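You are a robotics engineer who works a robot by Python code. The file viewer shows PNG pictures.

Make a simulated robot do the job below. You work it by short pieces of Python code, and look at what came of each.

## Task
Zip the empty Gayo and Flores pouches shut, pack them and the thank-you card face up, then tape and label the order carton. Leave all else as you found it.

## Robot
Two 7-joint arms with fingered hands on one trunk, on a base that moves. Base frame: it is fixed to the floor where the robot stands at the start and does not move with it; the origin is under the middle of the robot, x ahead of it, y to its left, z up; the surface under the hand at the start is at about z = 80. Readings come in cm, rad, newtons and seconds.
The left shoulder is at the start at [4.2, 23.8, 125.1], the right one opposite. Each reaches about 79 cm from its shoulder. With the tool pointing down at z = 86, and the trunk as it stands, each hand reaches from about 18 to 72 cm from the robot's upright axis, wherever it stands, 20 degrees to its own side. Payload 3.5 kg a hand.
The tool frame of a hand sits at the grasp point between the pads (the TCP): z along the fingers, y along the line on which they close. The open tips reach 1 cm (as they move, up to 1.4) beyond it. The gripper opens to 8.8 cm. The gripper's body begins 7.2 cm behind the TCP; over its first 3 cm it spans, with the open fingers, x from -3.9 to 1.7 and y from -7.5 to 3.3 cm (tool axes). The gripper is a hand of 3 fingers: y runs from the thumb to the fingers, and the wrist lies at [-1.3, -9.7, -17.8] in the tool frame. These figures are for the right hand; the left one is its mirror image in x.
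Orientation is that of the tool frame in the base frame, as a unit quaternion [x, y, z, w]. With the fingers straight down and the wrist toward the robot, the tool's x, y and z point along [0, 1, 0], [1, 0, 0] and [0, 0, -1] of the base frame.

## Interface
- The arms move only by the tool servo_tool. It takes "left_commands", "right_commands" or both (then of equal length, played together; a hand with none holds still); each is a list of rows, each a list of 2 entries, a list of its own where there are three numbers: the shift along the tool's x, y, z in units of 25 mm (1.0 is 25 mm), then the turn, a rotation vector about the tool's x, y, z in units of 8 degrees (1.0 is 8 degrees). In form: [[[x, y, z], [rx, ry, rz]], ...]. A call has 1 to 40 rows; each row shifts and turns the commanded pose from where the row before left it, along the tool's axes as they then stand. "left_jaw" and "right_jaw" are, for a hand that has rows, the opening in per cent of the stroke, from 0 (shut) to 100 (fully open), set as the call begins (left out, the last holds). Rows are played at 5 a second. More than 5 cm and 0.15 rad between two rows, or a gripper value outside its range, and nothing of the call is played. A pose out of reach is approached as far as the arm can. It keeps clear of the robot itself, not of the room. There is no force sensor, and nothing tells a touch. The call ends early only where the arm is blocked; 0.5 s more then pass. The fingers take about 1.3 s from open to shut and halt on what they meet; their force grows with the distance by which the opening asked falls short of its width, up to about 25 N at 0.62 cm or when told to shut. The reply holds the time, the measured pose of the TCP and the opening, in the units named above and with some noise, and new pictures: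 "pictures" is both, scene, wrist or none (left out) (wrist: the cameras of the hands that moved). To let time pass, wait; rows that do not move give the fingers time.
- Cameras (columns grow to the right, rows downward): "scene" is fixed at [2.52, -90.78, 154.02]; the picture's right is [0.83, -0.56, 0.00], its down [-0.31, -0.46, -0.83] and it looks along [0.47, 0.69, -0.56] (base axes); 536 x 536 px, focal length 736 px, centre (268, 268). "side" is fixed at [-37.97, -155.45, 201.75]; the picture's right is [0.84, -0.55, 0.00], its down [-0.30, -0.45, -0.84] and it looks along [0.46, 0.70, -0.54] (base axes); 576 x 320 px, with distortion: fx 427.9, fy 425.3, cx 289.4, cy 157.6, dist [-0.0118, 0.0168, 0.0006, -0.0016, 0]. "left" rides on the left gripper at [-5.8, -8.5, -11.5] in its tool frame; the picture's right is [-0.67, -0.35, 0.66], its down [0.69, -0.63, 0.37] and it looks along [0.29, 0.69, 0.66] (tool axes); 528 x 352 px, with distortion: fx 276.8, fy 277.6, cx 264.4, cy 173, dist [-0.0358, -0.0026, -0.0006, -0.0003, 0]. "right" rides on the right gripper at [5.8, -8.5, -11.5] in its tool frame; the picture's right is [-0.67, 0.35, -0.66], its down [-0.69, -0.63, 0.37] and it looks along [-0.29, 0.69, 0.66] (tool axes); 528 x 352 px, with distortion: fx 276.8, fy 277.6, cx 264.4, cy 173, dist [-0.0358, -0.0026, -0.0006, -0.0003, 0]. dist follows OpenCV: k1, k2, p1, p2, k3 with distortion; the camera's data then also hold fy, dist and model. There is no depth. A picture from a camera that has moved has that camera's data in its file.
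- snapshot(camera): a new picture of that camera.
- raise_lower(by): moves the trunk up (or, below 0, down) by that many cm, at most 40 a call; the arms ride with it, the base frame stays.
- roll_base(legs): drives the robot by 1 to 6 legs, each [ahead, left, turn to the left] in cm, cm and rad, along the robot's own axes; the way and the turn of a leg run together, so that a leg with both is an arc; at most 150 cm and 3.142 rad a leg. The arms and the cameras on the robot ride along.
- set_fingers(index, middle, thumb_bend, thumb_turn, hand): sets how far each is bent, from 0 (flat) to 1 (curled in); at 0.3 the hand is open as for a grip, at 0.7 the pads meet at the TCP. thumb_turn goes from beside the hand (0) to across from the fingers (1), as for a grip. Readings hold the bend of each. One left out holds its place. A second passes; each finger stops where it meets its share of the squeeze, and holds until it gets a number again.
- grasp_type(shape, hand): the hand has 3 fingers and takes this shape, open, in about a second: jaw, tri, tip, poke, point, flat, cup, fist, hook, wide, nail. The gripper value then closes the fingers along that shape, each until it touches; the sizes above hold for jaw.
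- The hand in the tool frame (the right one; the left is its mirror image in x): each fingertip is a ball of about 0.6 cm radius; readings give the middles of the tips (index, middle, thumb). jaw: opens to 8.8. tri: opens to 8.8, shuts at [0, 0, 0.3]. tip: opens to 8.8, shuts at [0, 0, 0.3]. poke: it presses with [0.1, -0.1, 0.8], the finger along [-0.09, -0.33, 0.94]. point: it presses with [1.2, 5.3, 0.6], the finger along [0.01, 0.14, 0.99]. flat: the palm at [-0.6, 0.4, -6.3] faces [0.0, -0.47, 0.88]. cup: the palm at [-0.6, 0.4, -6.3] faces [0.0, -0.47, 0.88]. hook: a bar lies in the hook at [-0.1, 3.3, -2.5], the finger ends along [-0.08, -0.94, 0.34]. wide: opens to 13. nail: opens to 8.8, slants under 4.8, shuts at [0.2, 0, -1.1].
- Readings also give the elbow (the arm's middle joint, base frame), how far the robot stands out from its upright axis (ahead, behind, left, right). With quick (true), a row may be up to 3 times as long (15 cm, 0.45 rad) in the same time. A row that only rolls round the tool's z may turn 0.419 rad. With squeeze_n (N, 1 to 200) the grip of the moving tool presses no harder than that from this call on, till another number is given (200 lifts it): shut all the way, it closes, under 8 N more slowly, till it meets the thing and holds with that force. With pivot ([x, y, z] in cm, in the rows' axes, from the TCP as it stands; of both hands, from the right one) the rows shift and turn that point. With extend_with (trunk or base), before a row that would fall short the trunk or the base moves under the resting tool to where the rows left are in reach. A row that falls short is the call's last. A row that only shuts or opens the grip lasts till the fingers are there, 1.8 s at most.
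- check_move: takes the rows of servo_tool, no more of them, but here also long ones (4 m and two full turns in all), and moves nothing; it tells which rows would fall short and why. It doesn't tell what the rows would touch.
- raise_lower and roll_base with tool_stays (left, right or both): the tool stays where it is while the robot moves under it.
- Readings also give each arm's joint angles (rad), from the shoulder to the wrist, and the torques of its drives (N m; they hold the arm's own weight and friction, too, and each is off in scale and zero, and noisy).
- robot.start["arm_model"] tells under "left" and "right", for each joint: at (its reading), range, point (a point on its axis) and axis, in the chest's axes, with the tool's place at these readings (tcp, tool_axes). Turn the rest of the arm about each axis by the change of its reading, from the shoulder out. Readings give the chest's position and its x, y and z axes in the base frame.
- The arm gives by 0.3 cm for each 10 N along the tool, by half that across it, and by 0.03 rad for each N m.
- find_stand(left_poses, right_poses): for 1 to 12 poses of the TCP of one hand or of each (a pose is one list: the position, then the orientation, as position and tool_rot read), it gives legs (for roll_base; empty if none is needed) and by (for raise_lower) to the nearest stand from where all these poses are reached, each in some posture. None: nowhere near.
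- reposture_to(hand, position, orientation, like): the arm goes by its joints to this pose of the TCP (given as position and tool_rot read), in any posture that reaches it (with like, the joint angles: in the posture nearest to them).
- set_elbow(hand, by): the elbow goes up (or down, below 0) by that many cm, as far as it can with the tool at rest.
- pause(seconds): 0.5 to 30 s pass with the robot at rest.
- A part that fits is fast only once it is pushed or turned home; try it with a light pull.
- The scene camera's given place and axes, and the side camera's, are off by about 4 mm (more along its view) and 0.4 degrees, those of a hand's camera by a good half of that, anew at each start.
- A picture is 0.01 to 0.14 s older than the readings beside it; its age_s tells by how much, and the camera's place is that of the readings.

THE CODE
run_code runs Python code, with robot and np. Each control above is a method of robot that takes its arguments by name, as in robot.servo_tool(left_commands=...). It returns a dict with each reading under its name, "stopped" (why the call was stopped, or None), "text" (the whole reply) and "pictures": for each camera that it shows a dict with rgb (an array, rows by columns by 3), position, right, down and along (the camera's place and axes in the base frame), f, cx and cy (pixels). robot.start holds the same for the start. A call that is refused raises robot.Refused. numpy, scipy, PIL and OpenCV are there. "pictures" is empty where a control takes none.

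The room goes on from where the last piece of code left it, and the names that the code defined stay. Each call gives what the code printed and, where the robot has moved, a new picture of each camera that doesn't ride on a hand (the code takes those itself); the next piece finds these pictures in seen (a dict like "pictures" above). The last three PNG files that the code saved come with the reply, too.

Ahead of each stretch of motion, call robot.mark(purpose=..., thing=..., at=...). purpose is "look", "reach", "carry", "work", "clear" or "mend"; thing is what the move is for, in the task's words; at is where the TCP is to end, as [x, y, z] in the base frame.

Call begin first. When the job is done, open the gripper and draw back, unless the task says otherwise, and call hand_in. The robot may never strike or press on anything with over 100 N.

Request:
begin()

```text
The code runs in /workdir/runs/start0.
time_s: 0.0
left_position: [55.94, 9.83, 106.48]
left_tool_rot: [0.707, 0.707, -0.001, -0.001]
left_width: 8.75
left_shape: jaw
left_bend: [0.3, 0.3, 0.3, 0.97]
left_fingertips: [[-0.59, 4.87, 0.24], [0.9, 4.92, 0.28], [-0.03, -4.99, 0.02]]
left_joint angles: [0.963, 0.4, -0.482, 1.672, 1.148, -2.14, 1.487]
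left_joint torques: [12.78, 3.1, 3.76, 3.26, -0.3, 0.1, 0.08]
left_elbow: [29.47, 30.02, 110.01]
right_position: [41.16, -20.67, 99.97]
right_tool_rot: [0.707, 0.707, -0.001, -0.001]
right_width: 8.74
right_shape: jaw
right_bend: [0.3, 0.3, 0.3, 0.97]
right_fingertips: [[0.46, 4.93, 0.22], [-0.86, 5.0, 0.34], [-0.01, -4.93, 0.11]]
right_joint angles: [0.307, -0.122, 0.082, 2.311, 0.794, -2.426, 0.84]
right_joint torques: [6.27, -0.77, -1.29, 4.5, 0.12, 0.16, 0.06]
right_elbow: [12.91, -19.91, 95.97]
trunk travel left (down, up): [-32.0, 13.5]
robot x, y, heading: [-0.25, 0.08, 0.0]
stands out: [62.3, 23.0, 36.9, 30.4]
chest position: [-1.21, -0.02, 124.39]
chest axes: [[0.9986, 0.0, -0.0522], [0.0, 1.0, -0.0001], [0.0522, 0.0001, 0.9986]]
at 0 s; pictures: scene, side
```

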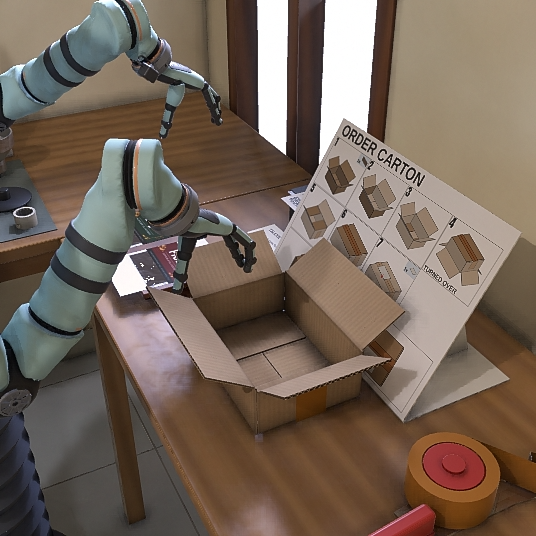

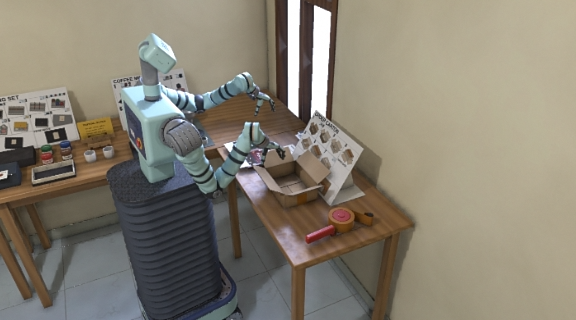

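```python
from PIL import Image
import cv2, json, os
print(robot.start.keys())
print(json.dumps(robot.start['arm_model'], default=str)[:3000])
pics={}
for c in ['scene','side','left','right']:
    r=robot.snapshot(camera=c)
    p=r['pictures'][c]; pics[c]=p
    print(c,{k:v for k,v in p.items() if k!='rgb'})
def save(img,name,scale=1,crop=None):
    if crop is not None:
        img=img[crop[1]:crop[3],crop[0]:crop[2]]
    im=Image.fromarray(np.ascontiguousarray(img))
    if scale!=1: im=im.resize((int(im.width*scale),int(im.height*scale)),Image.LANCZOS)
    im.save(name)
save(pics['left']['rgb'],'l.png',2)
save(pics['right']['rgb'],'r.png',2)
save(pics['scene']['rgb'],'s.png',2)
```

```text
dict_keys(['stopped', 'text', 'time_s', 'left_position', 'left_tool_rot', 'left_width', 'left_shape', 'left_bend', 'left_fingertips', 'left_joint angles', 'left_joint torques', 'left_elbow', 'right_position', 'right_tool_rot', 'right_width', 'right_shape', 'right_bend', 'right_fingertips', 'right_joint angles', 'right_joint torques', 'right_elbow', 'trunk travel left (down, up)', 'robot x, y, heading', 'stands out', 'chest position', 'chest axes', 'pictures', 'arm_model'])
{"left": {"at": [0.96377, 0.40003, -0.48084, 1.67255, 1.14895, -2.13995, 1.48615], "range": [[-1.15192, 2.96706], [-0.40143, 2.56563], [-2.56563, 2.56563], [0.03491, 2.51327], [-2.86234, 2.86234], [-2.86234, 2.86234], [-3.00197, 3.00197]], "point": [[3.7, 17.29, 0.11], [5.33, 23.78, 0.93], [12.73, 26.16, -3.68], [31.55, 29.83, -12.9], [38.23, 24.27, -8.86], [47.1, 11.23, 2.51], [50.64, 11.23, -1.7]], "axis": [[0.0007, -0.9553, -0.2956], [0.5686, -0.2428, 0.786], [-0.8185, -0.2631, 0.5108], [-0.1896, -0.7155, -0.6724], [-0.4564, 0.6705, -0.5849], [-0.9823, -0.0731, -0.1726], [-0.6436, 0.0, 0.7653]], "slides": [false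, false, false, false, false, false, false], "tcp": [57.73, 9.96, -14.73], "tool_axes": [[0.0, 1.0, 0.0], [0.9986, 0.0, 0.0534], [0.0534, 0.0, -0.9986]]}, "right": {"at": [0.3077, -0.12252, 0.08186, 2.31151, 0.79447, -2.42601, 0.8395], "range": [[-1.15192, 2.96706], [-0.40143, 2.56563], [-2.56563, 2.56563], [0.03491, 2.51327], [-2.86234, 2.86234], [-2.86234, 2.86234], [-3.00197, 3.00197]], "point": [[3.7, -17.31, 0.11], [4.3, -24.02, 0.2], [6.82, -22.8, -8.39], [15.46, -19.93, -27.62], [22.68, -20.4, -21.32], [32.79, -22.05, -4.8], [36.33, -22.05, -9.01]], "axis": [[-0.0007, -0.9554, 0.2955], [-0.9524, -0.0895, -0.2915], [0.2784, 0.135, -0.9509], [0.0462, -0.9908, -0.1271], [0.5202, -0.0848, 0.8498], [0.8152, -0.5784, 0.0319], [0.6435, -0.0001, -0.7654]], "slides": [false, false, false, false, false, false, false], "tcp": [43.41, -20.78, -22.05], "tool_axes": [[0.0, 1.0, 0.0], [0.9986, -0.0001, 0.0533], [0.0533, 0.0, -0.9986]]}}
scene {'position': array([  2.52, -90.78, 154.02]), 'right': array([ 0.8252, -0.5648,  0.    ]), 'down': array([-0.3149, -0.4602, -0.8301]), 'along': array([ 0.4688,  0.685 , -0.5576]), 'f': 736.3, 'cx': 268.0, 'cy': 268.0, 'age_s': 0.062}
side {'position': array([ -37.97, -155.45,  201.75]), 'right': array([ 0.8361, -0.5485,  0.    ]), 'down': array([-0.2967, -0.4523, -0.8411]), 'along': array([ 0.4614,  0.7032, -0.5409]), 'f': 427.9, 'cx': 289.4, 'cy': 157.6, 'fy': 425.3, 'dist': array([-0.0118,  0.0168,  0.0006, -0.0016,  0.    ]), 'model': 'radial', 'age_s': 0.052}
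left {'position': array([ 47.35,   4.08, 117.94]), 'right': array([-0.3486, -0.6699, -0.6555]), 'down': array([-0.6285,  0.6859, -0.3667]), 'along': array([ 0.6952,  0.2842, -0.6602]), 'f': 276.8, 'cx': 264.4, 'cy': 173.0, 'fy': 277.6, 'dist': array([-0.0358, -0.0026, -0.0006, -0.0003,  0.    ]), 'model': 'radial', 'age_s': 0.049}
right {'position': array([ 32.74, -14.97, 111.39]), 'right': array([ 0.3497, -0.6687,  0.6562]), 'down': array([-0.6292, -0.6866, -0.3644]), 'along': array([ 0.6942, -0.2854, -0.6608]), 'f': 276.8, 'cx': 264.4, 'cy': 173.0, 'fy': 277.6, 'dist': array([-0.0358, -0.0026, -0.0006, -0.0003,  0.    ]), 'model': 'radial', 'age_s': 0.033}
at 0 s; pictures: l.png, r.png, s.png
```

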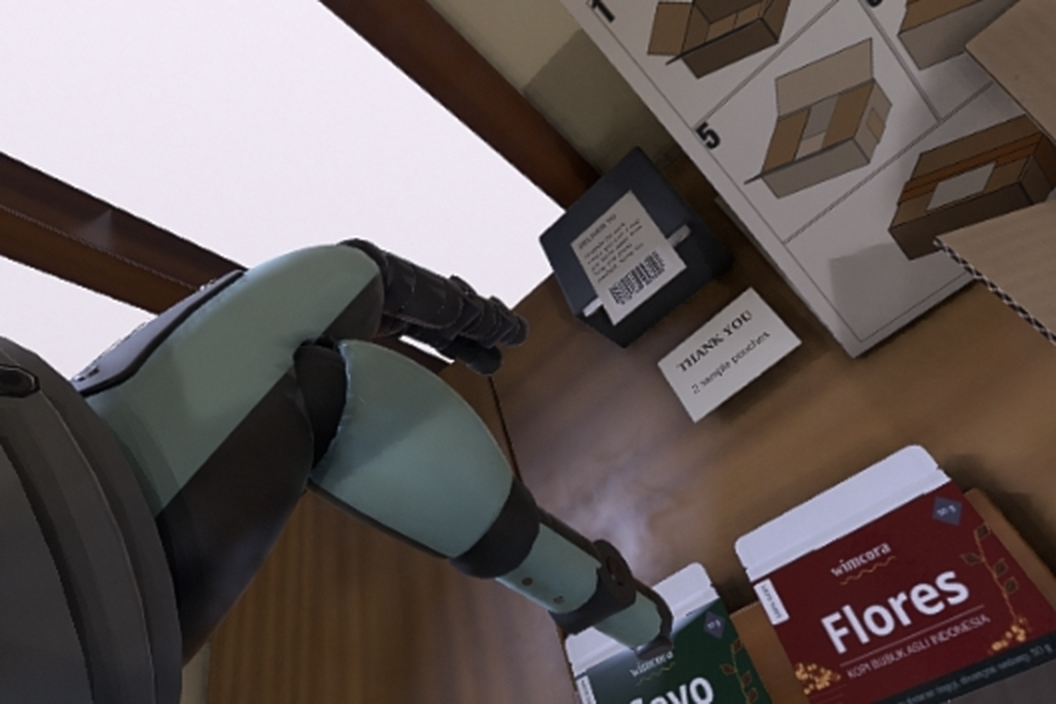

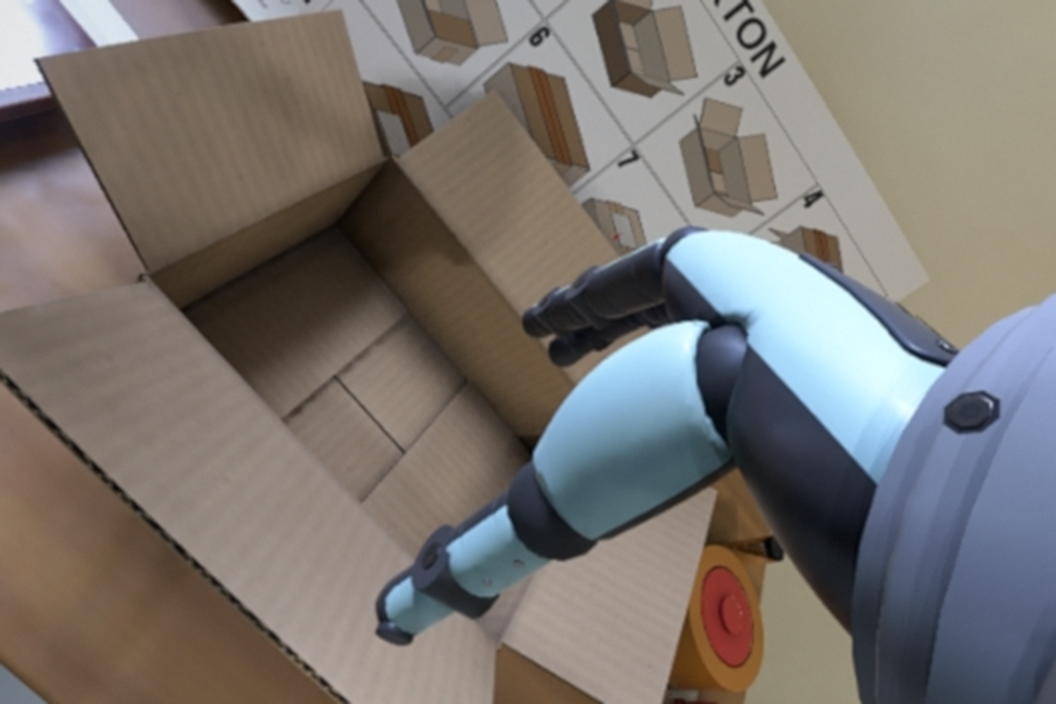

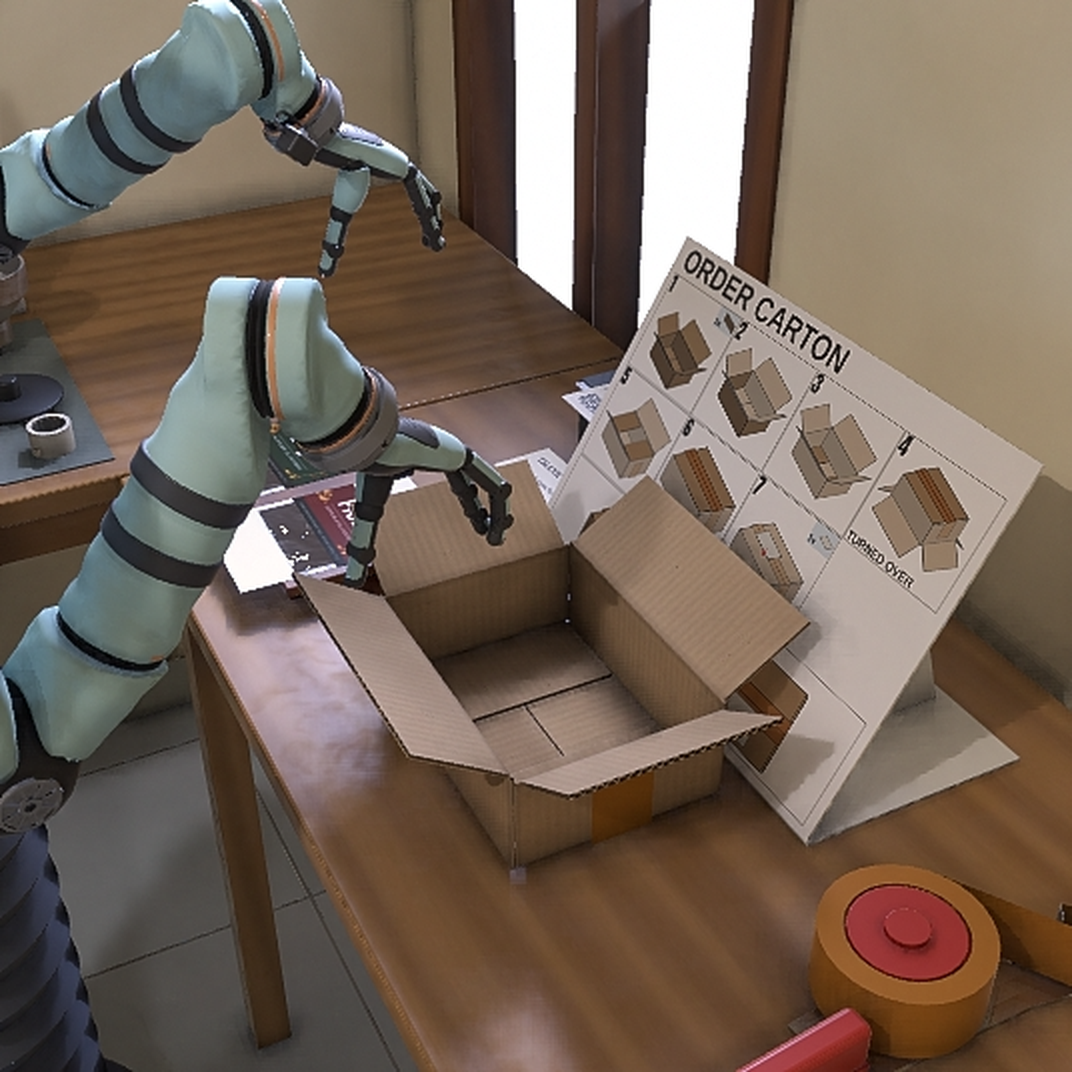

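```python
def avg(cam,n=6):
    ps=[robot.snapshot(camera=cam)['pictures'][cam] for i in range(n)]
    p=dict(ps[-1]); p['rgb']=np.mean([q['rgb'].astype(float) for q in ps],0).round().astype(np.uint8)
    return p
for c in ['scene','side','left','right']:
    pics[c]=avg(c)
P0=dict(pics)
save(pics['side']['rgb'],'a.png',5,(200,100,430,280))
save(pics['scene']['rgb'],'b.png',4,(260,110,536,430))
save(pics['left']['rgb'],'c.png',4,(250,40,528,352))
```

```text
at 0 s; pictures: a.png, b.png, c.png
```

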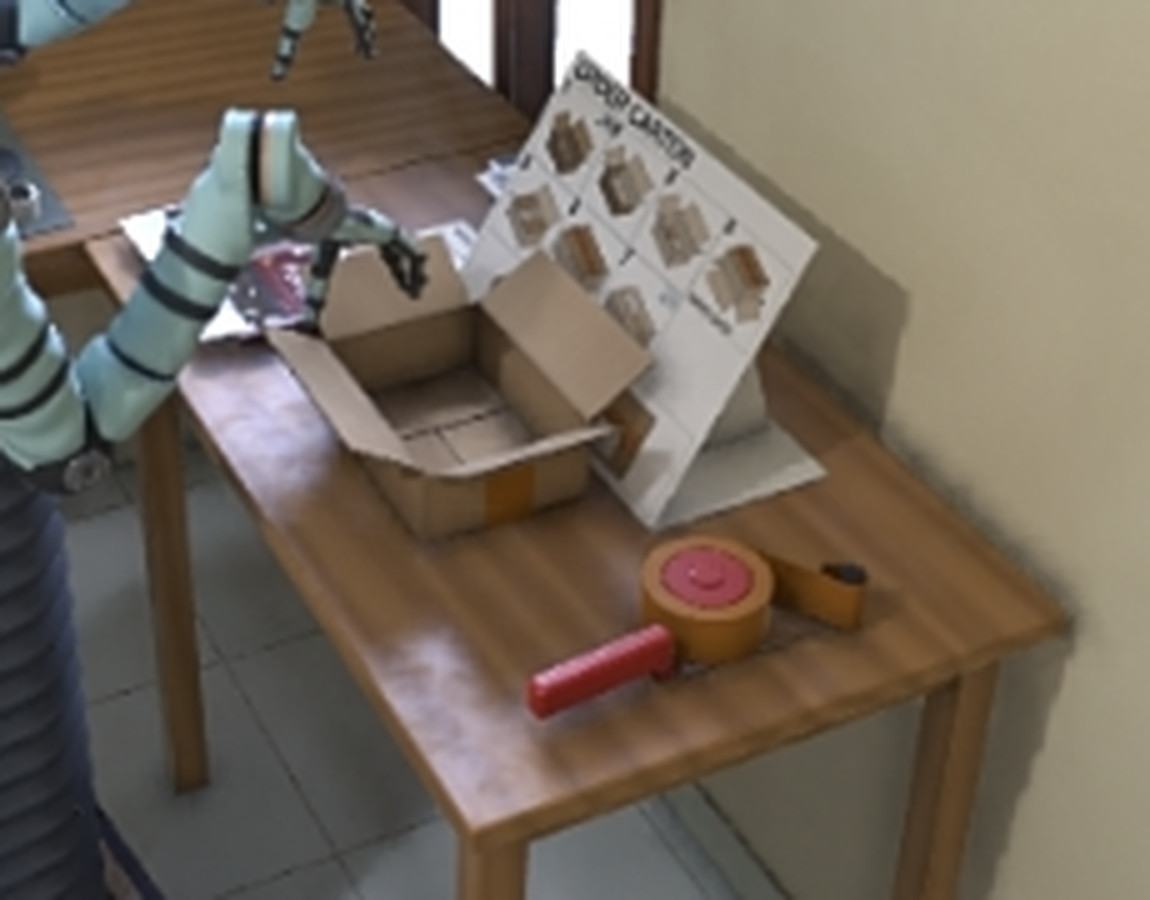

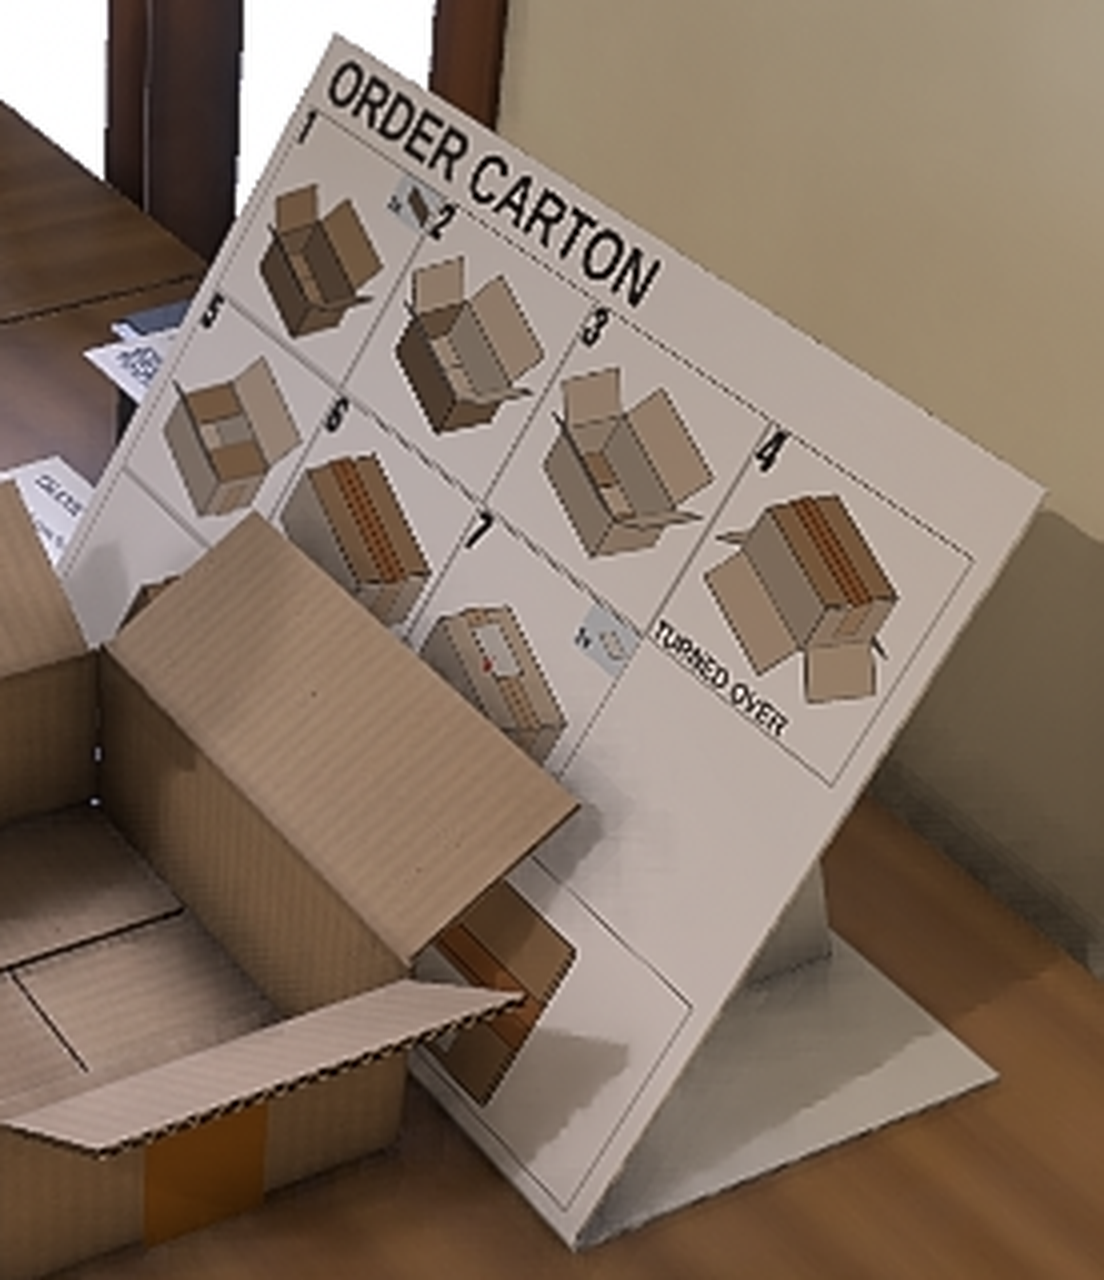

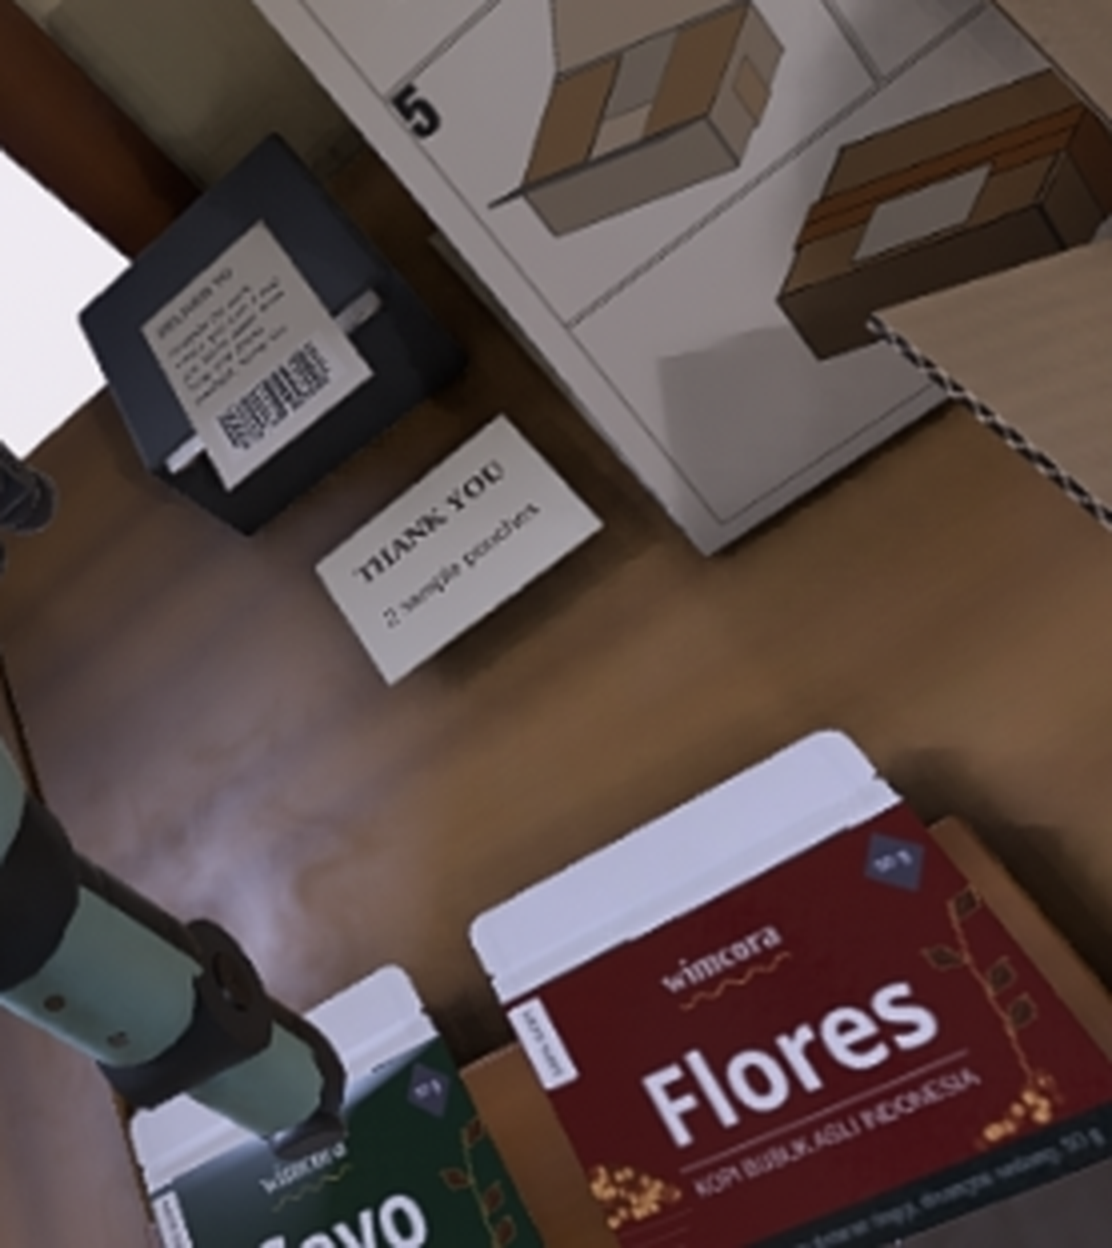

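```python
from scipy.spatial.transform import Rotation as Rot
from PIL import ImageDraw
np.set_printoptions(precision=2,suppress=True,linewidth=160)
def Kof(p):
    return np.array([[p['f'],0,p['cx']],[0,p.get('fy',p['f']),p['cy']],[0,0,1.]])
def Dof(p): return np.array(p.get('dist',np.zeros(5)),float)
def Rof(p): return np.array([p['right'],p['down'],p['along']],float)
def ray(p,uv):
    n=cv2.undistortPoints(np.array([[uv]],float),Kof(p),Dof(p))[0,0]
    d=Rof(p).T@np.array([n[0],n[1],1.]); return np.array(p['position'],float),d/np.linalg.norm(d)
def onz(p,uv,z):
    o,d=ray(p,uv); return o+d*(z-o[2])/d[2]
def onplane(p,uv,pt,n):
    o,d=ray(p,uv); n=np.array(n,float); return o+d*((np.array(pt)-o)@n)/(d@n)
def proj(p,X):
    X=np.atleast_2d(np.array(X,float)); c=(X-p['position'])@Rof(p).T
    x=c[:,0]/c[:,2]; y=c[:,1]/c[:,2]; k1,k2,p1,p2,k3=Dof(p); r2=x*x+y*y
    f=1+k1*r2+k2*r2*r2+k3*r2**3
    xd=x*f+2*p1*x*y+p2*(r2+2*x*x); yd=y*f+p1*(r2+2*y*y)+2*p2*x*y
    K=Kof(p); uv=np.stack([K[0,0]*xd+K[0,2],K[1,1]*yd+K[1,2]],1)
    uv[(c[:,2]<=0)|(r2>3)]=-1000
    return uv
def tri(*obs):
    A=np.zeros((3,3));b=np.zeros(3);rs=[]
    for p,uv in obs:
        o,d=ray(p,uv);M=np.eye(3)-np.outer(d,d);A+=M;b+=M@o;rs.append((o,M))
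    X=np.linalg.solve(A,b); return X,np.array([np.linalg.norm(M@(X-o)) for o,M in rs])
def top(p,z,xr,yr,name,s=20,grid=5):
    # picture: up=+x, left=+y
    xs=np.arange(xr[1],xr[0],-1/s); ys=np.arange(yr[1],yr[0],-1/s)
    Y,X=np.meshgrid(ys,xs); uv=proj(p,np.stack([X.ravel(),Y.ravel(),np.full(X.size,z)],1)).astype(np.float32)
    im=cv2.remap(p['rgb'],uv[:,0].reshape(X.shape),uv[:,1].reshape(X.shape),cv2.INTER_CUBIC)
    I=Image.fromarray(im);d=ImageDraw.Draw(I,'RGBA')
    for x in range(int(np.ceil(xr[0]/grid))*grid,int(xr[1])+1,grid):
        d.line([(0,(xr[1]-x)*s),(I.width,(xr[1]-x)*s)],fill=(0,255,255,90));d.text((2,(xr[1]-x)*s),'x%d'%x,fill=(255,255,0,255))
    for y in range(int(np.ceil(yr[0]/grid))*grid,int(yr[1])+1,grid):
        d.line([((yr[1]-y)*s,0),((yr[1]-y)*s,I.height)],fill=(0,255,255,90));d.text(((yr[1]-y)*s+2,2),'y%d'%y,fill=(255,255,0,255))
    if name: I.save(name)
    return I
def zoom(p,box,name,s=5,step=10,pts=None,gain=1.0):
    img=p['rgb'][box[1]:box[3],box[0]:box[2]]
    if gain!=1: img=(255*(img/255.)**(1/gain)).astype(np.uint8)
    I=Image.fromarray(np.ascontiguousarray(img)); I=I.resize((I.width*s,I.height*s),Image.BICUBIC)
    d=ImageDraw.Draw(I,'RGBA')
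    for u in range(int(np.ceil(box[0]/step))*step,box[2],step):
        x=(u-box[0]+.5)*s; d.line([(x,0),(x,8)],fill=(0,255,255,255)); d.text((x-8,9),str(u),fill=(255,255,0,255))
        for v in range(int(np.ceil(box[1]/step))*step,box[3],step):
            y=(v-box[1]+.5)*s; d.point([(x,y),(x+1,y),(x,y+1),(x+1,y+1)],fill=(0,255,255,200))
    for v in range(int(np.ceil(box[1]/step))*step,box[3],step):
        y=(v-box[1]+.5)*s; d.line([(0,y),(8,y)],fill=(0,255,255,255)); d.text((10,y-5),str(v),fill=(255,255,0,255))
    if pts is not None:
        for u,v in proj(p,pts):
            x=(u-box[0]+.5)*s;y=(v-box[1]+.5)*s; d.ellipse([x-3,y-3,x+3,y+3],outline=(255,0,255,255))
    if name: I.save(name)
    return I
top(P0['left'],82,(35,90),(-10,45),'a.png',s=18)
top(P0['side'],80,(20,95),(-85,45),'b.png',s=10)
zoom(P0['scene'],(90,170,330,320),'c.png',s=5)
```

```text
at 0 s; pictures: a.png, b.png, c.png
```

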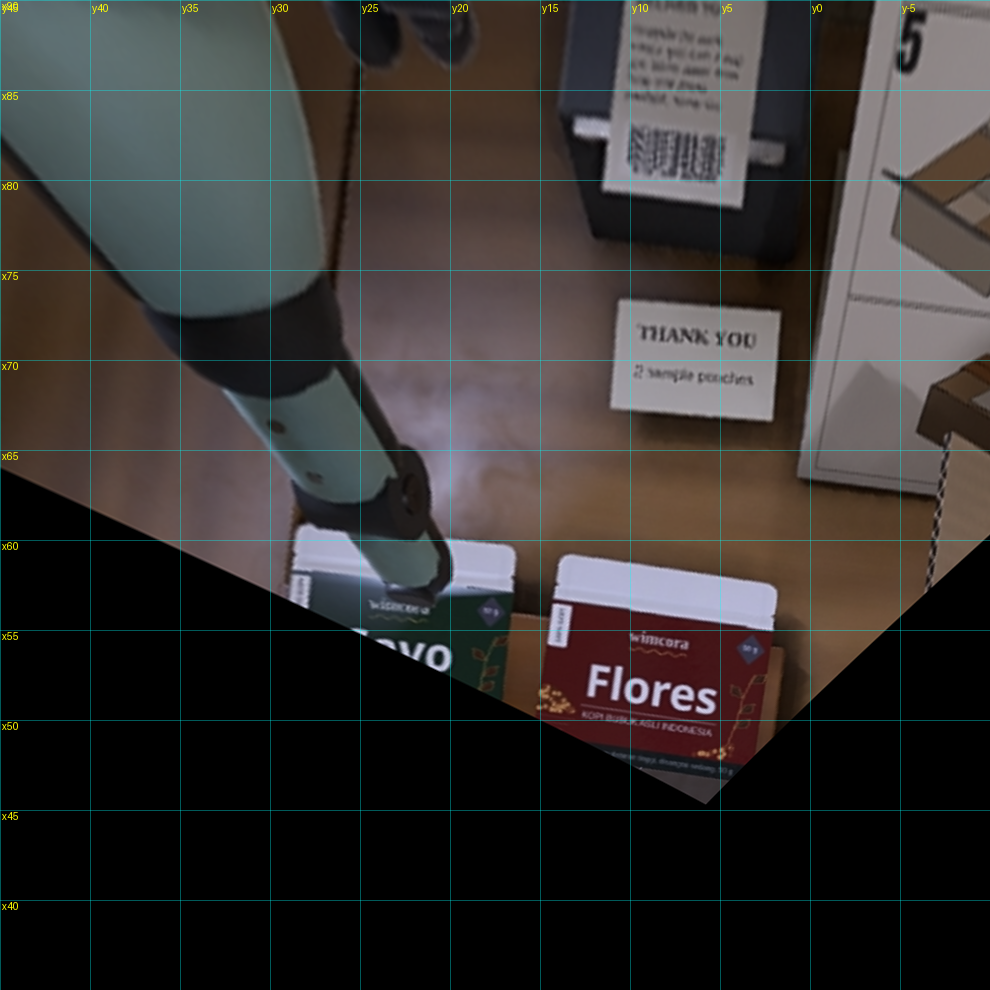

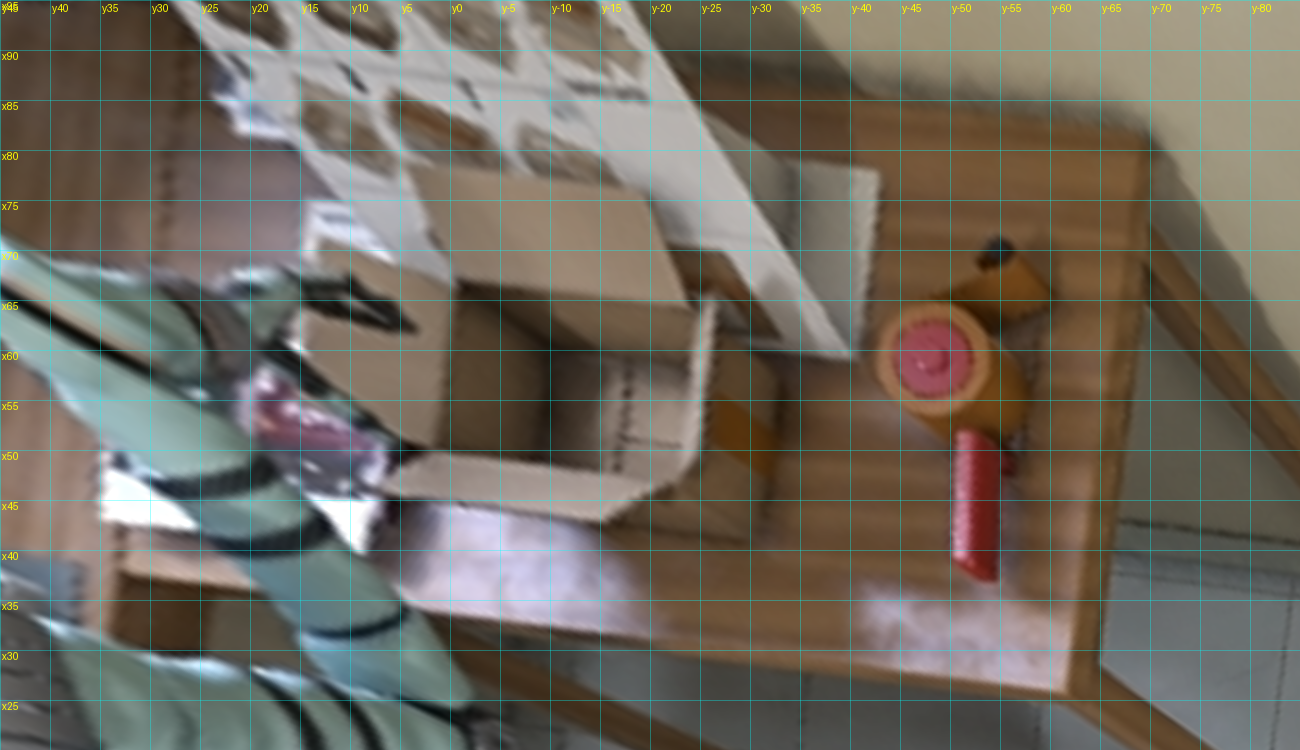

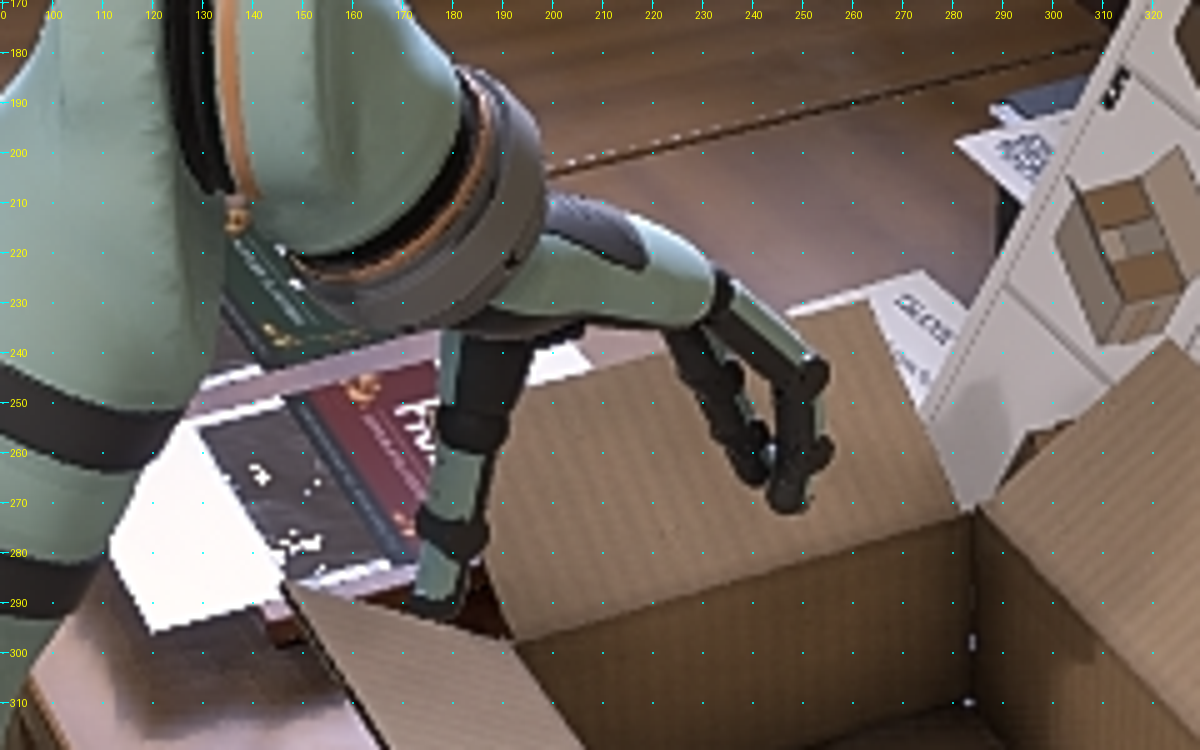

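```python
zoom(P0['left'],(260,60,430,220),'a.png',s=7,gain=1.4)
zoom(P0['left'],(270,210,528,352),'b.png',s=5,gain=1.4)
zoom(P0['scene'],(140,220,420,450),'c.png',s=5,gain=1.2)
```

```text
at 0 s; pictures: a.png, b.png, c.png
```

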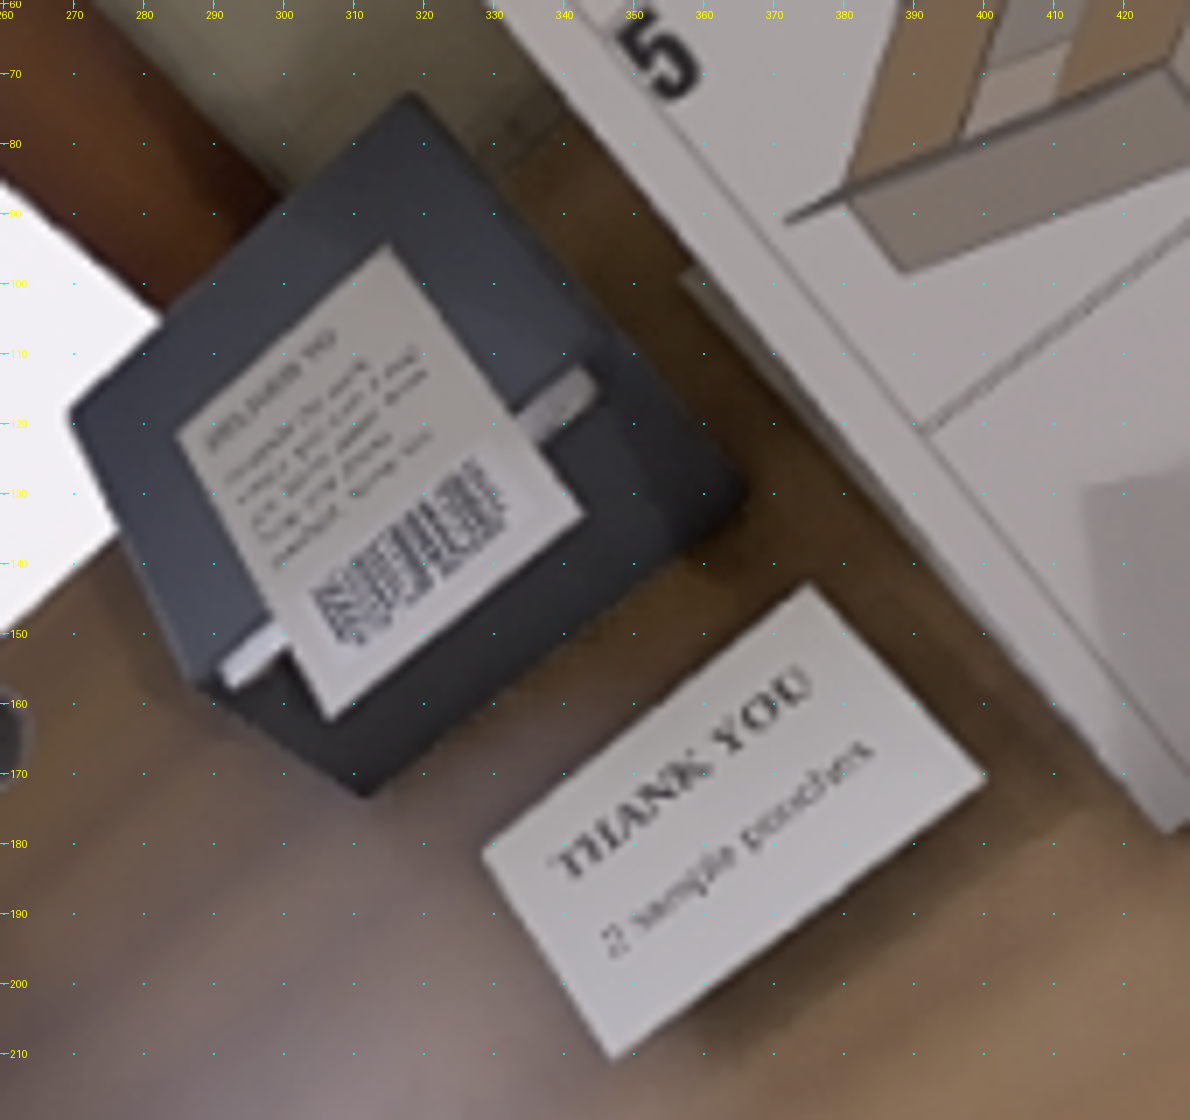

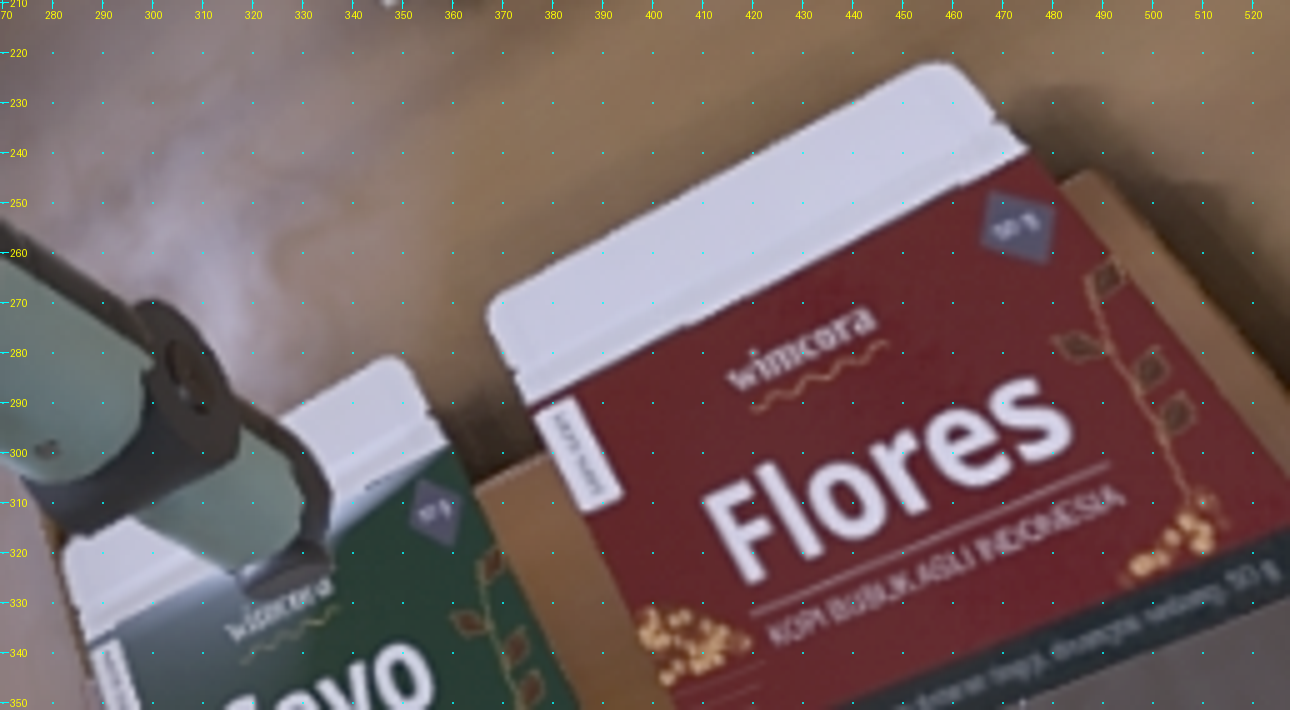

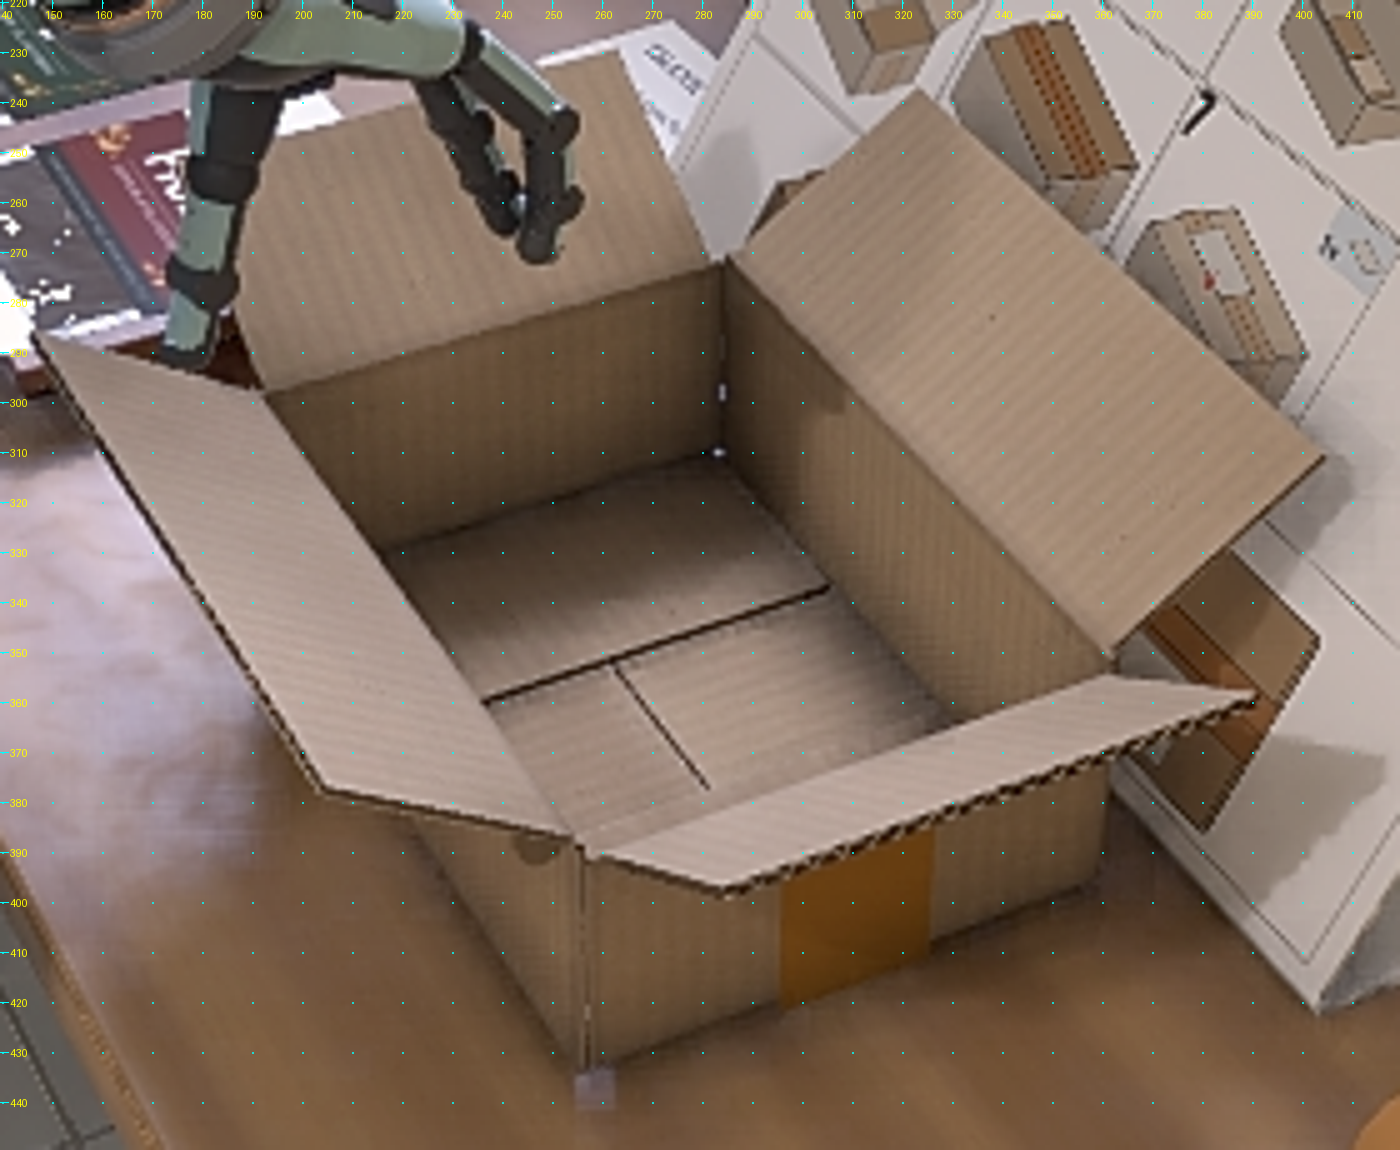

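```python
zoom(P0['right'],(0,0,390,352),'a.png',s=3,step=20,gain=1.2)
zoom(P0['scene'],(356,410,536,536),'b.png',s=7,gain=1.3)
zoom(P0['side'],(295,195,385,250),'c.png',s=13,step=5,gain=1.3)
```

```text
at 0 s; pictures: a.png, b.png, c.png
```

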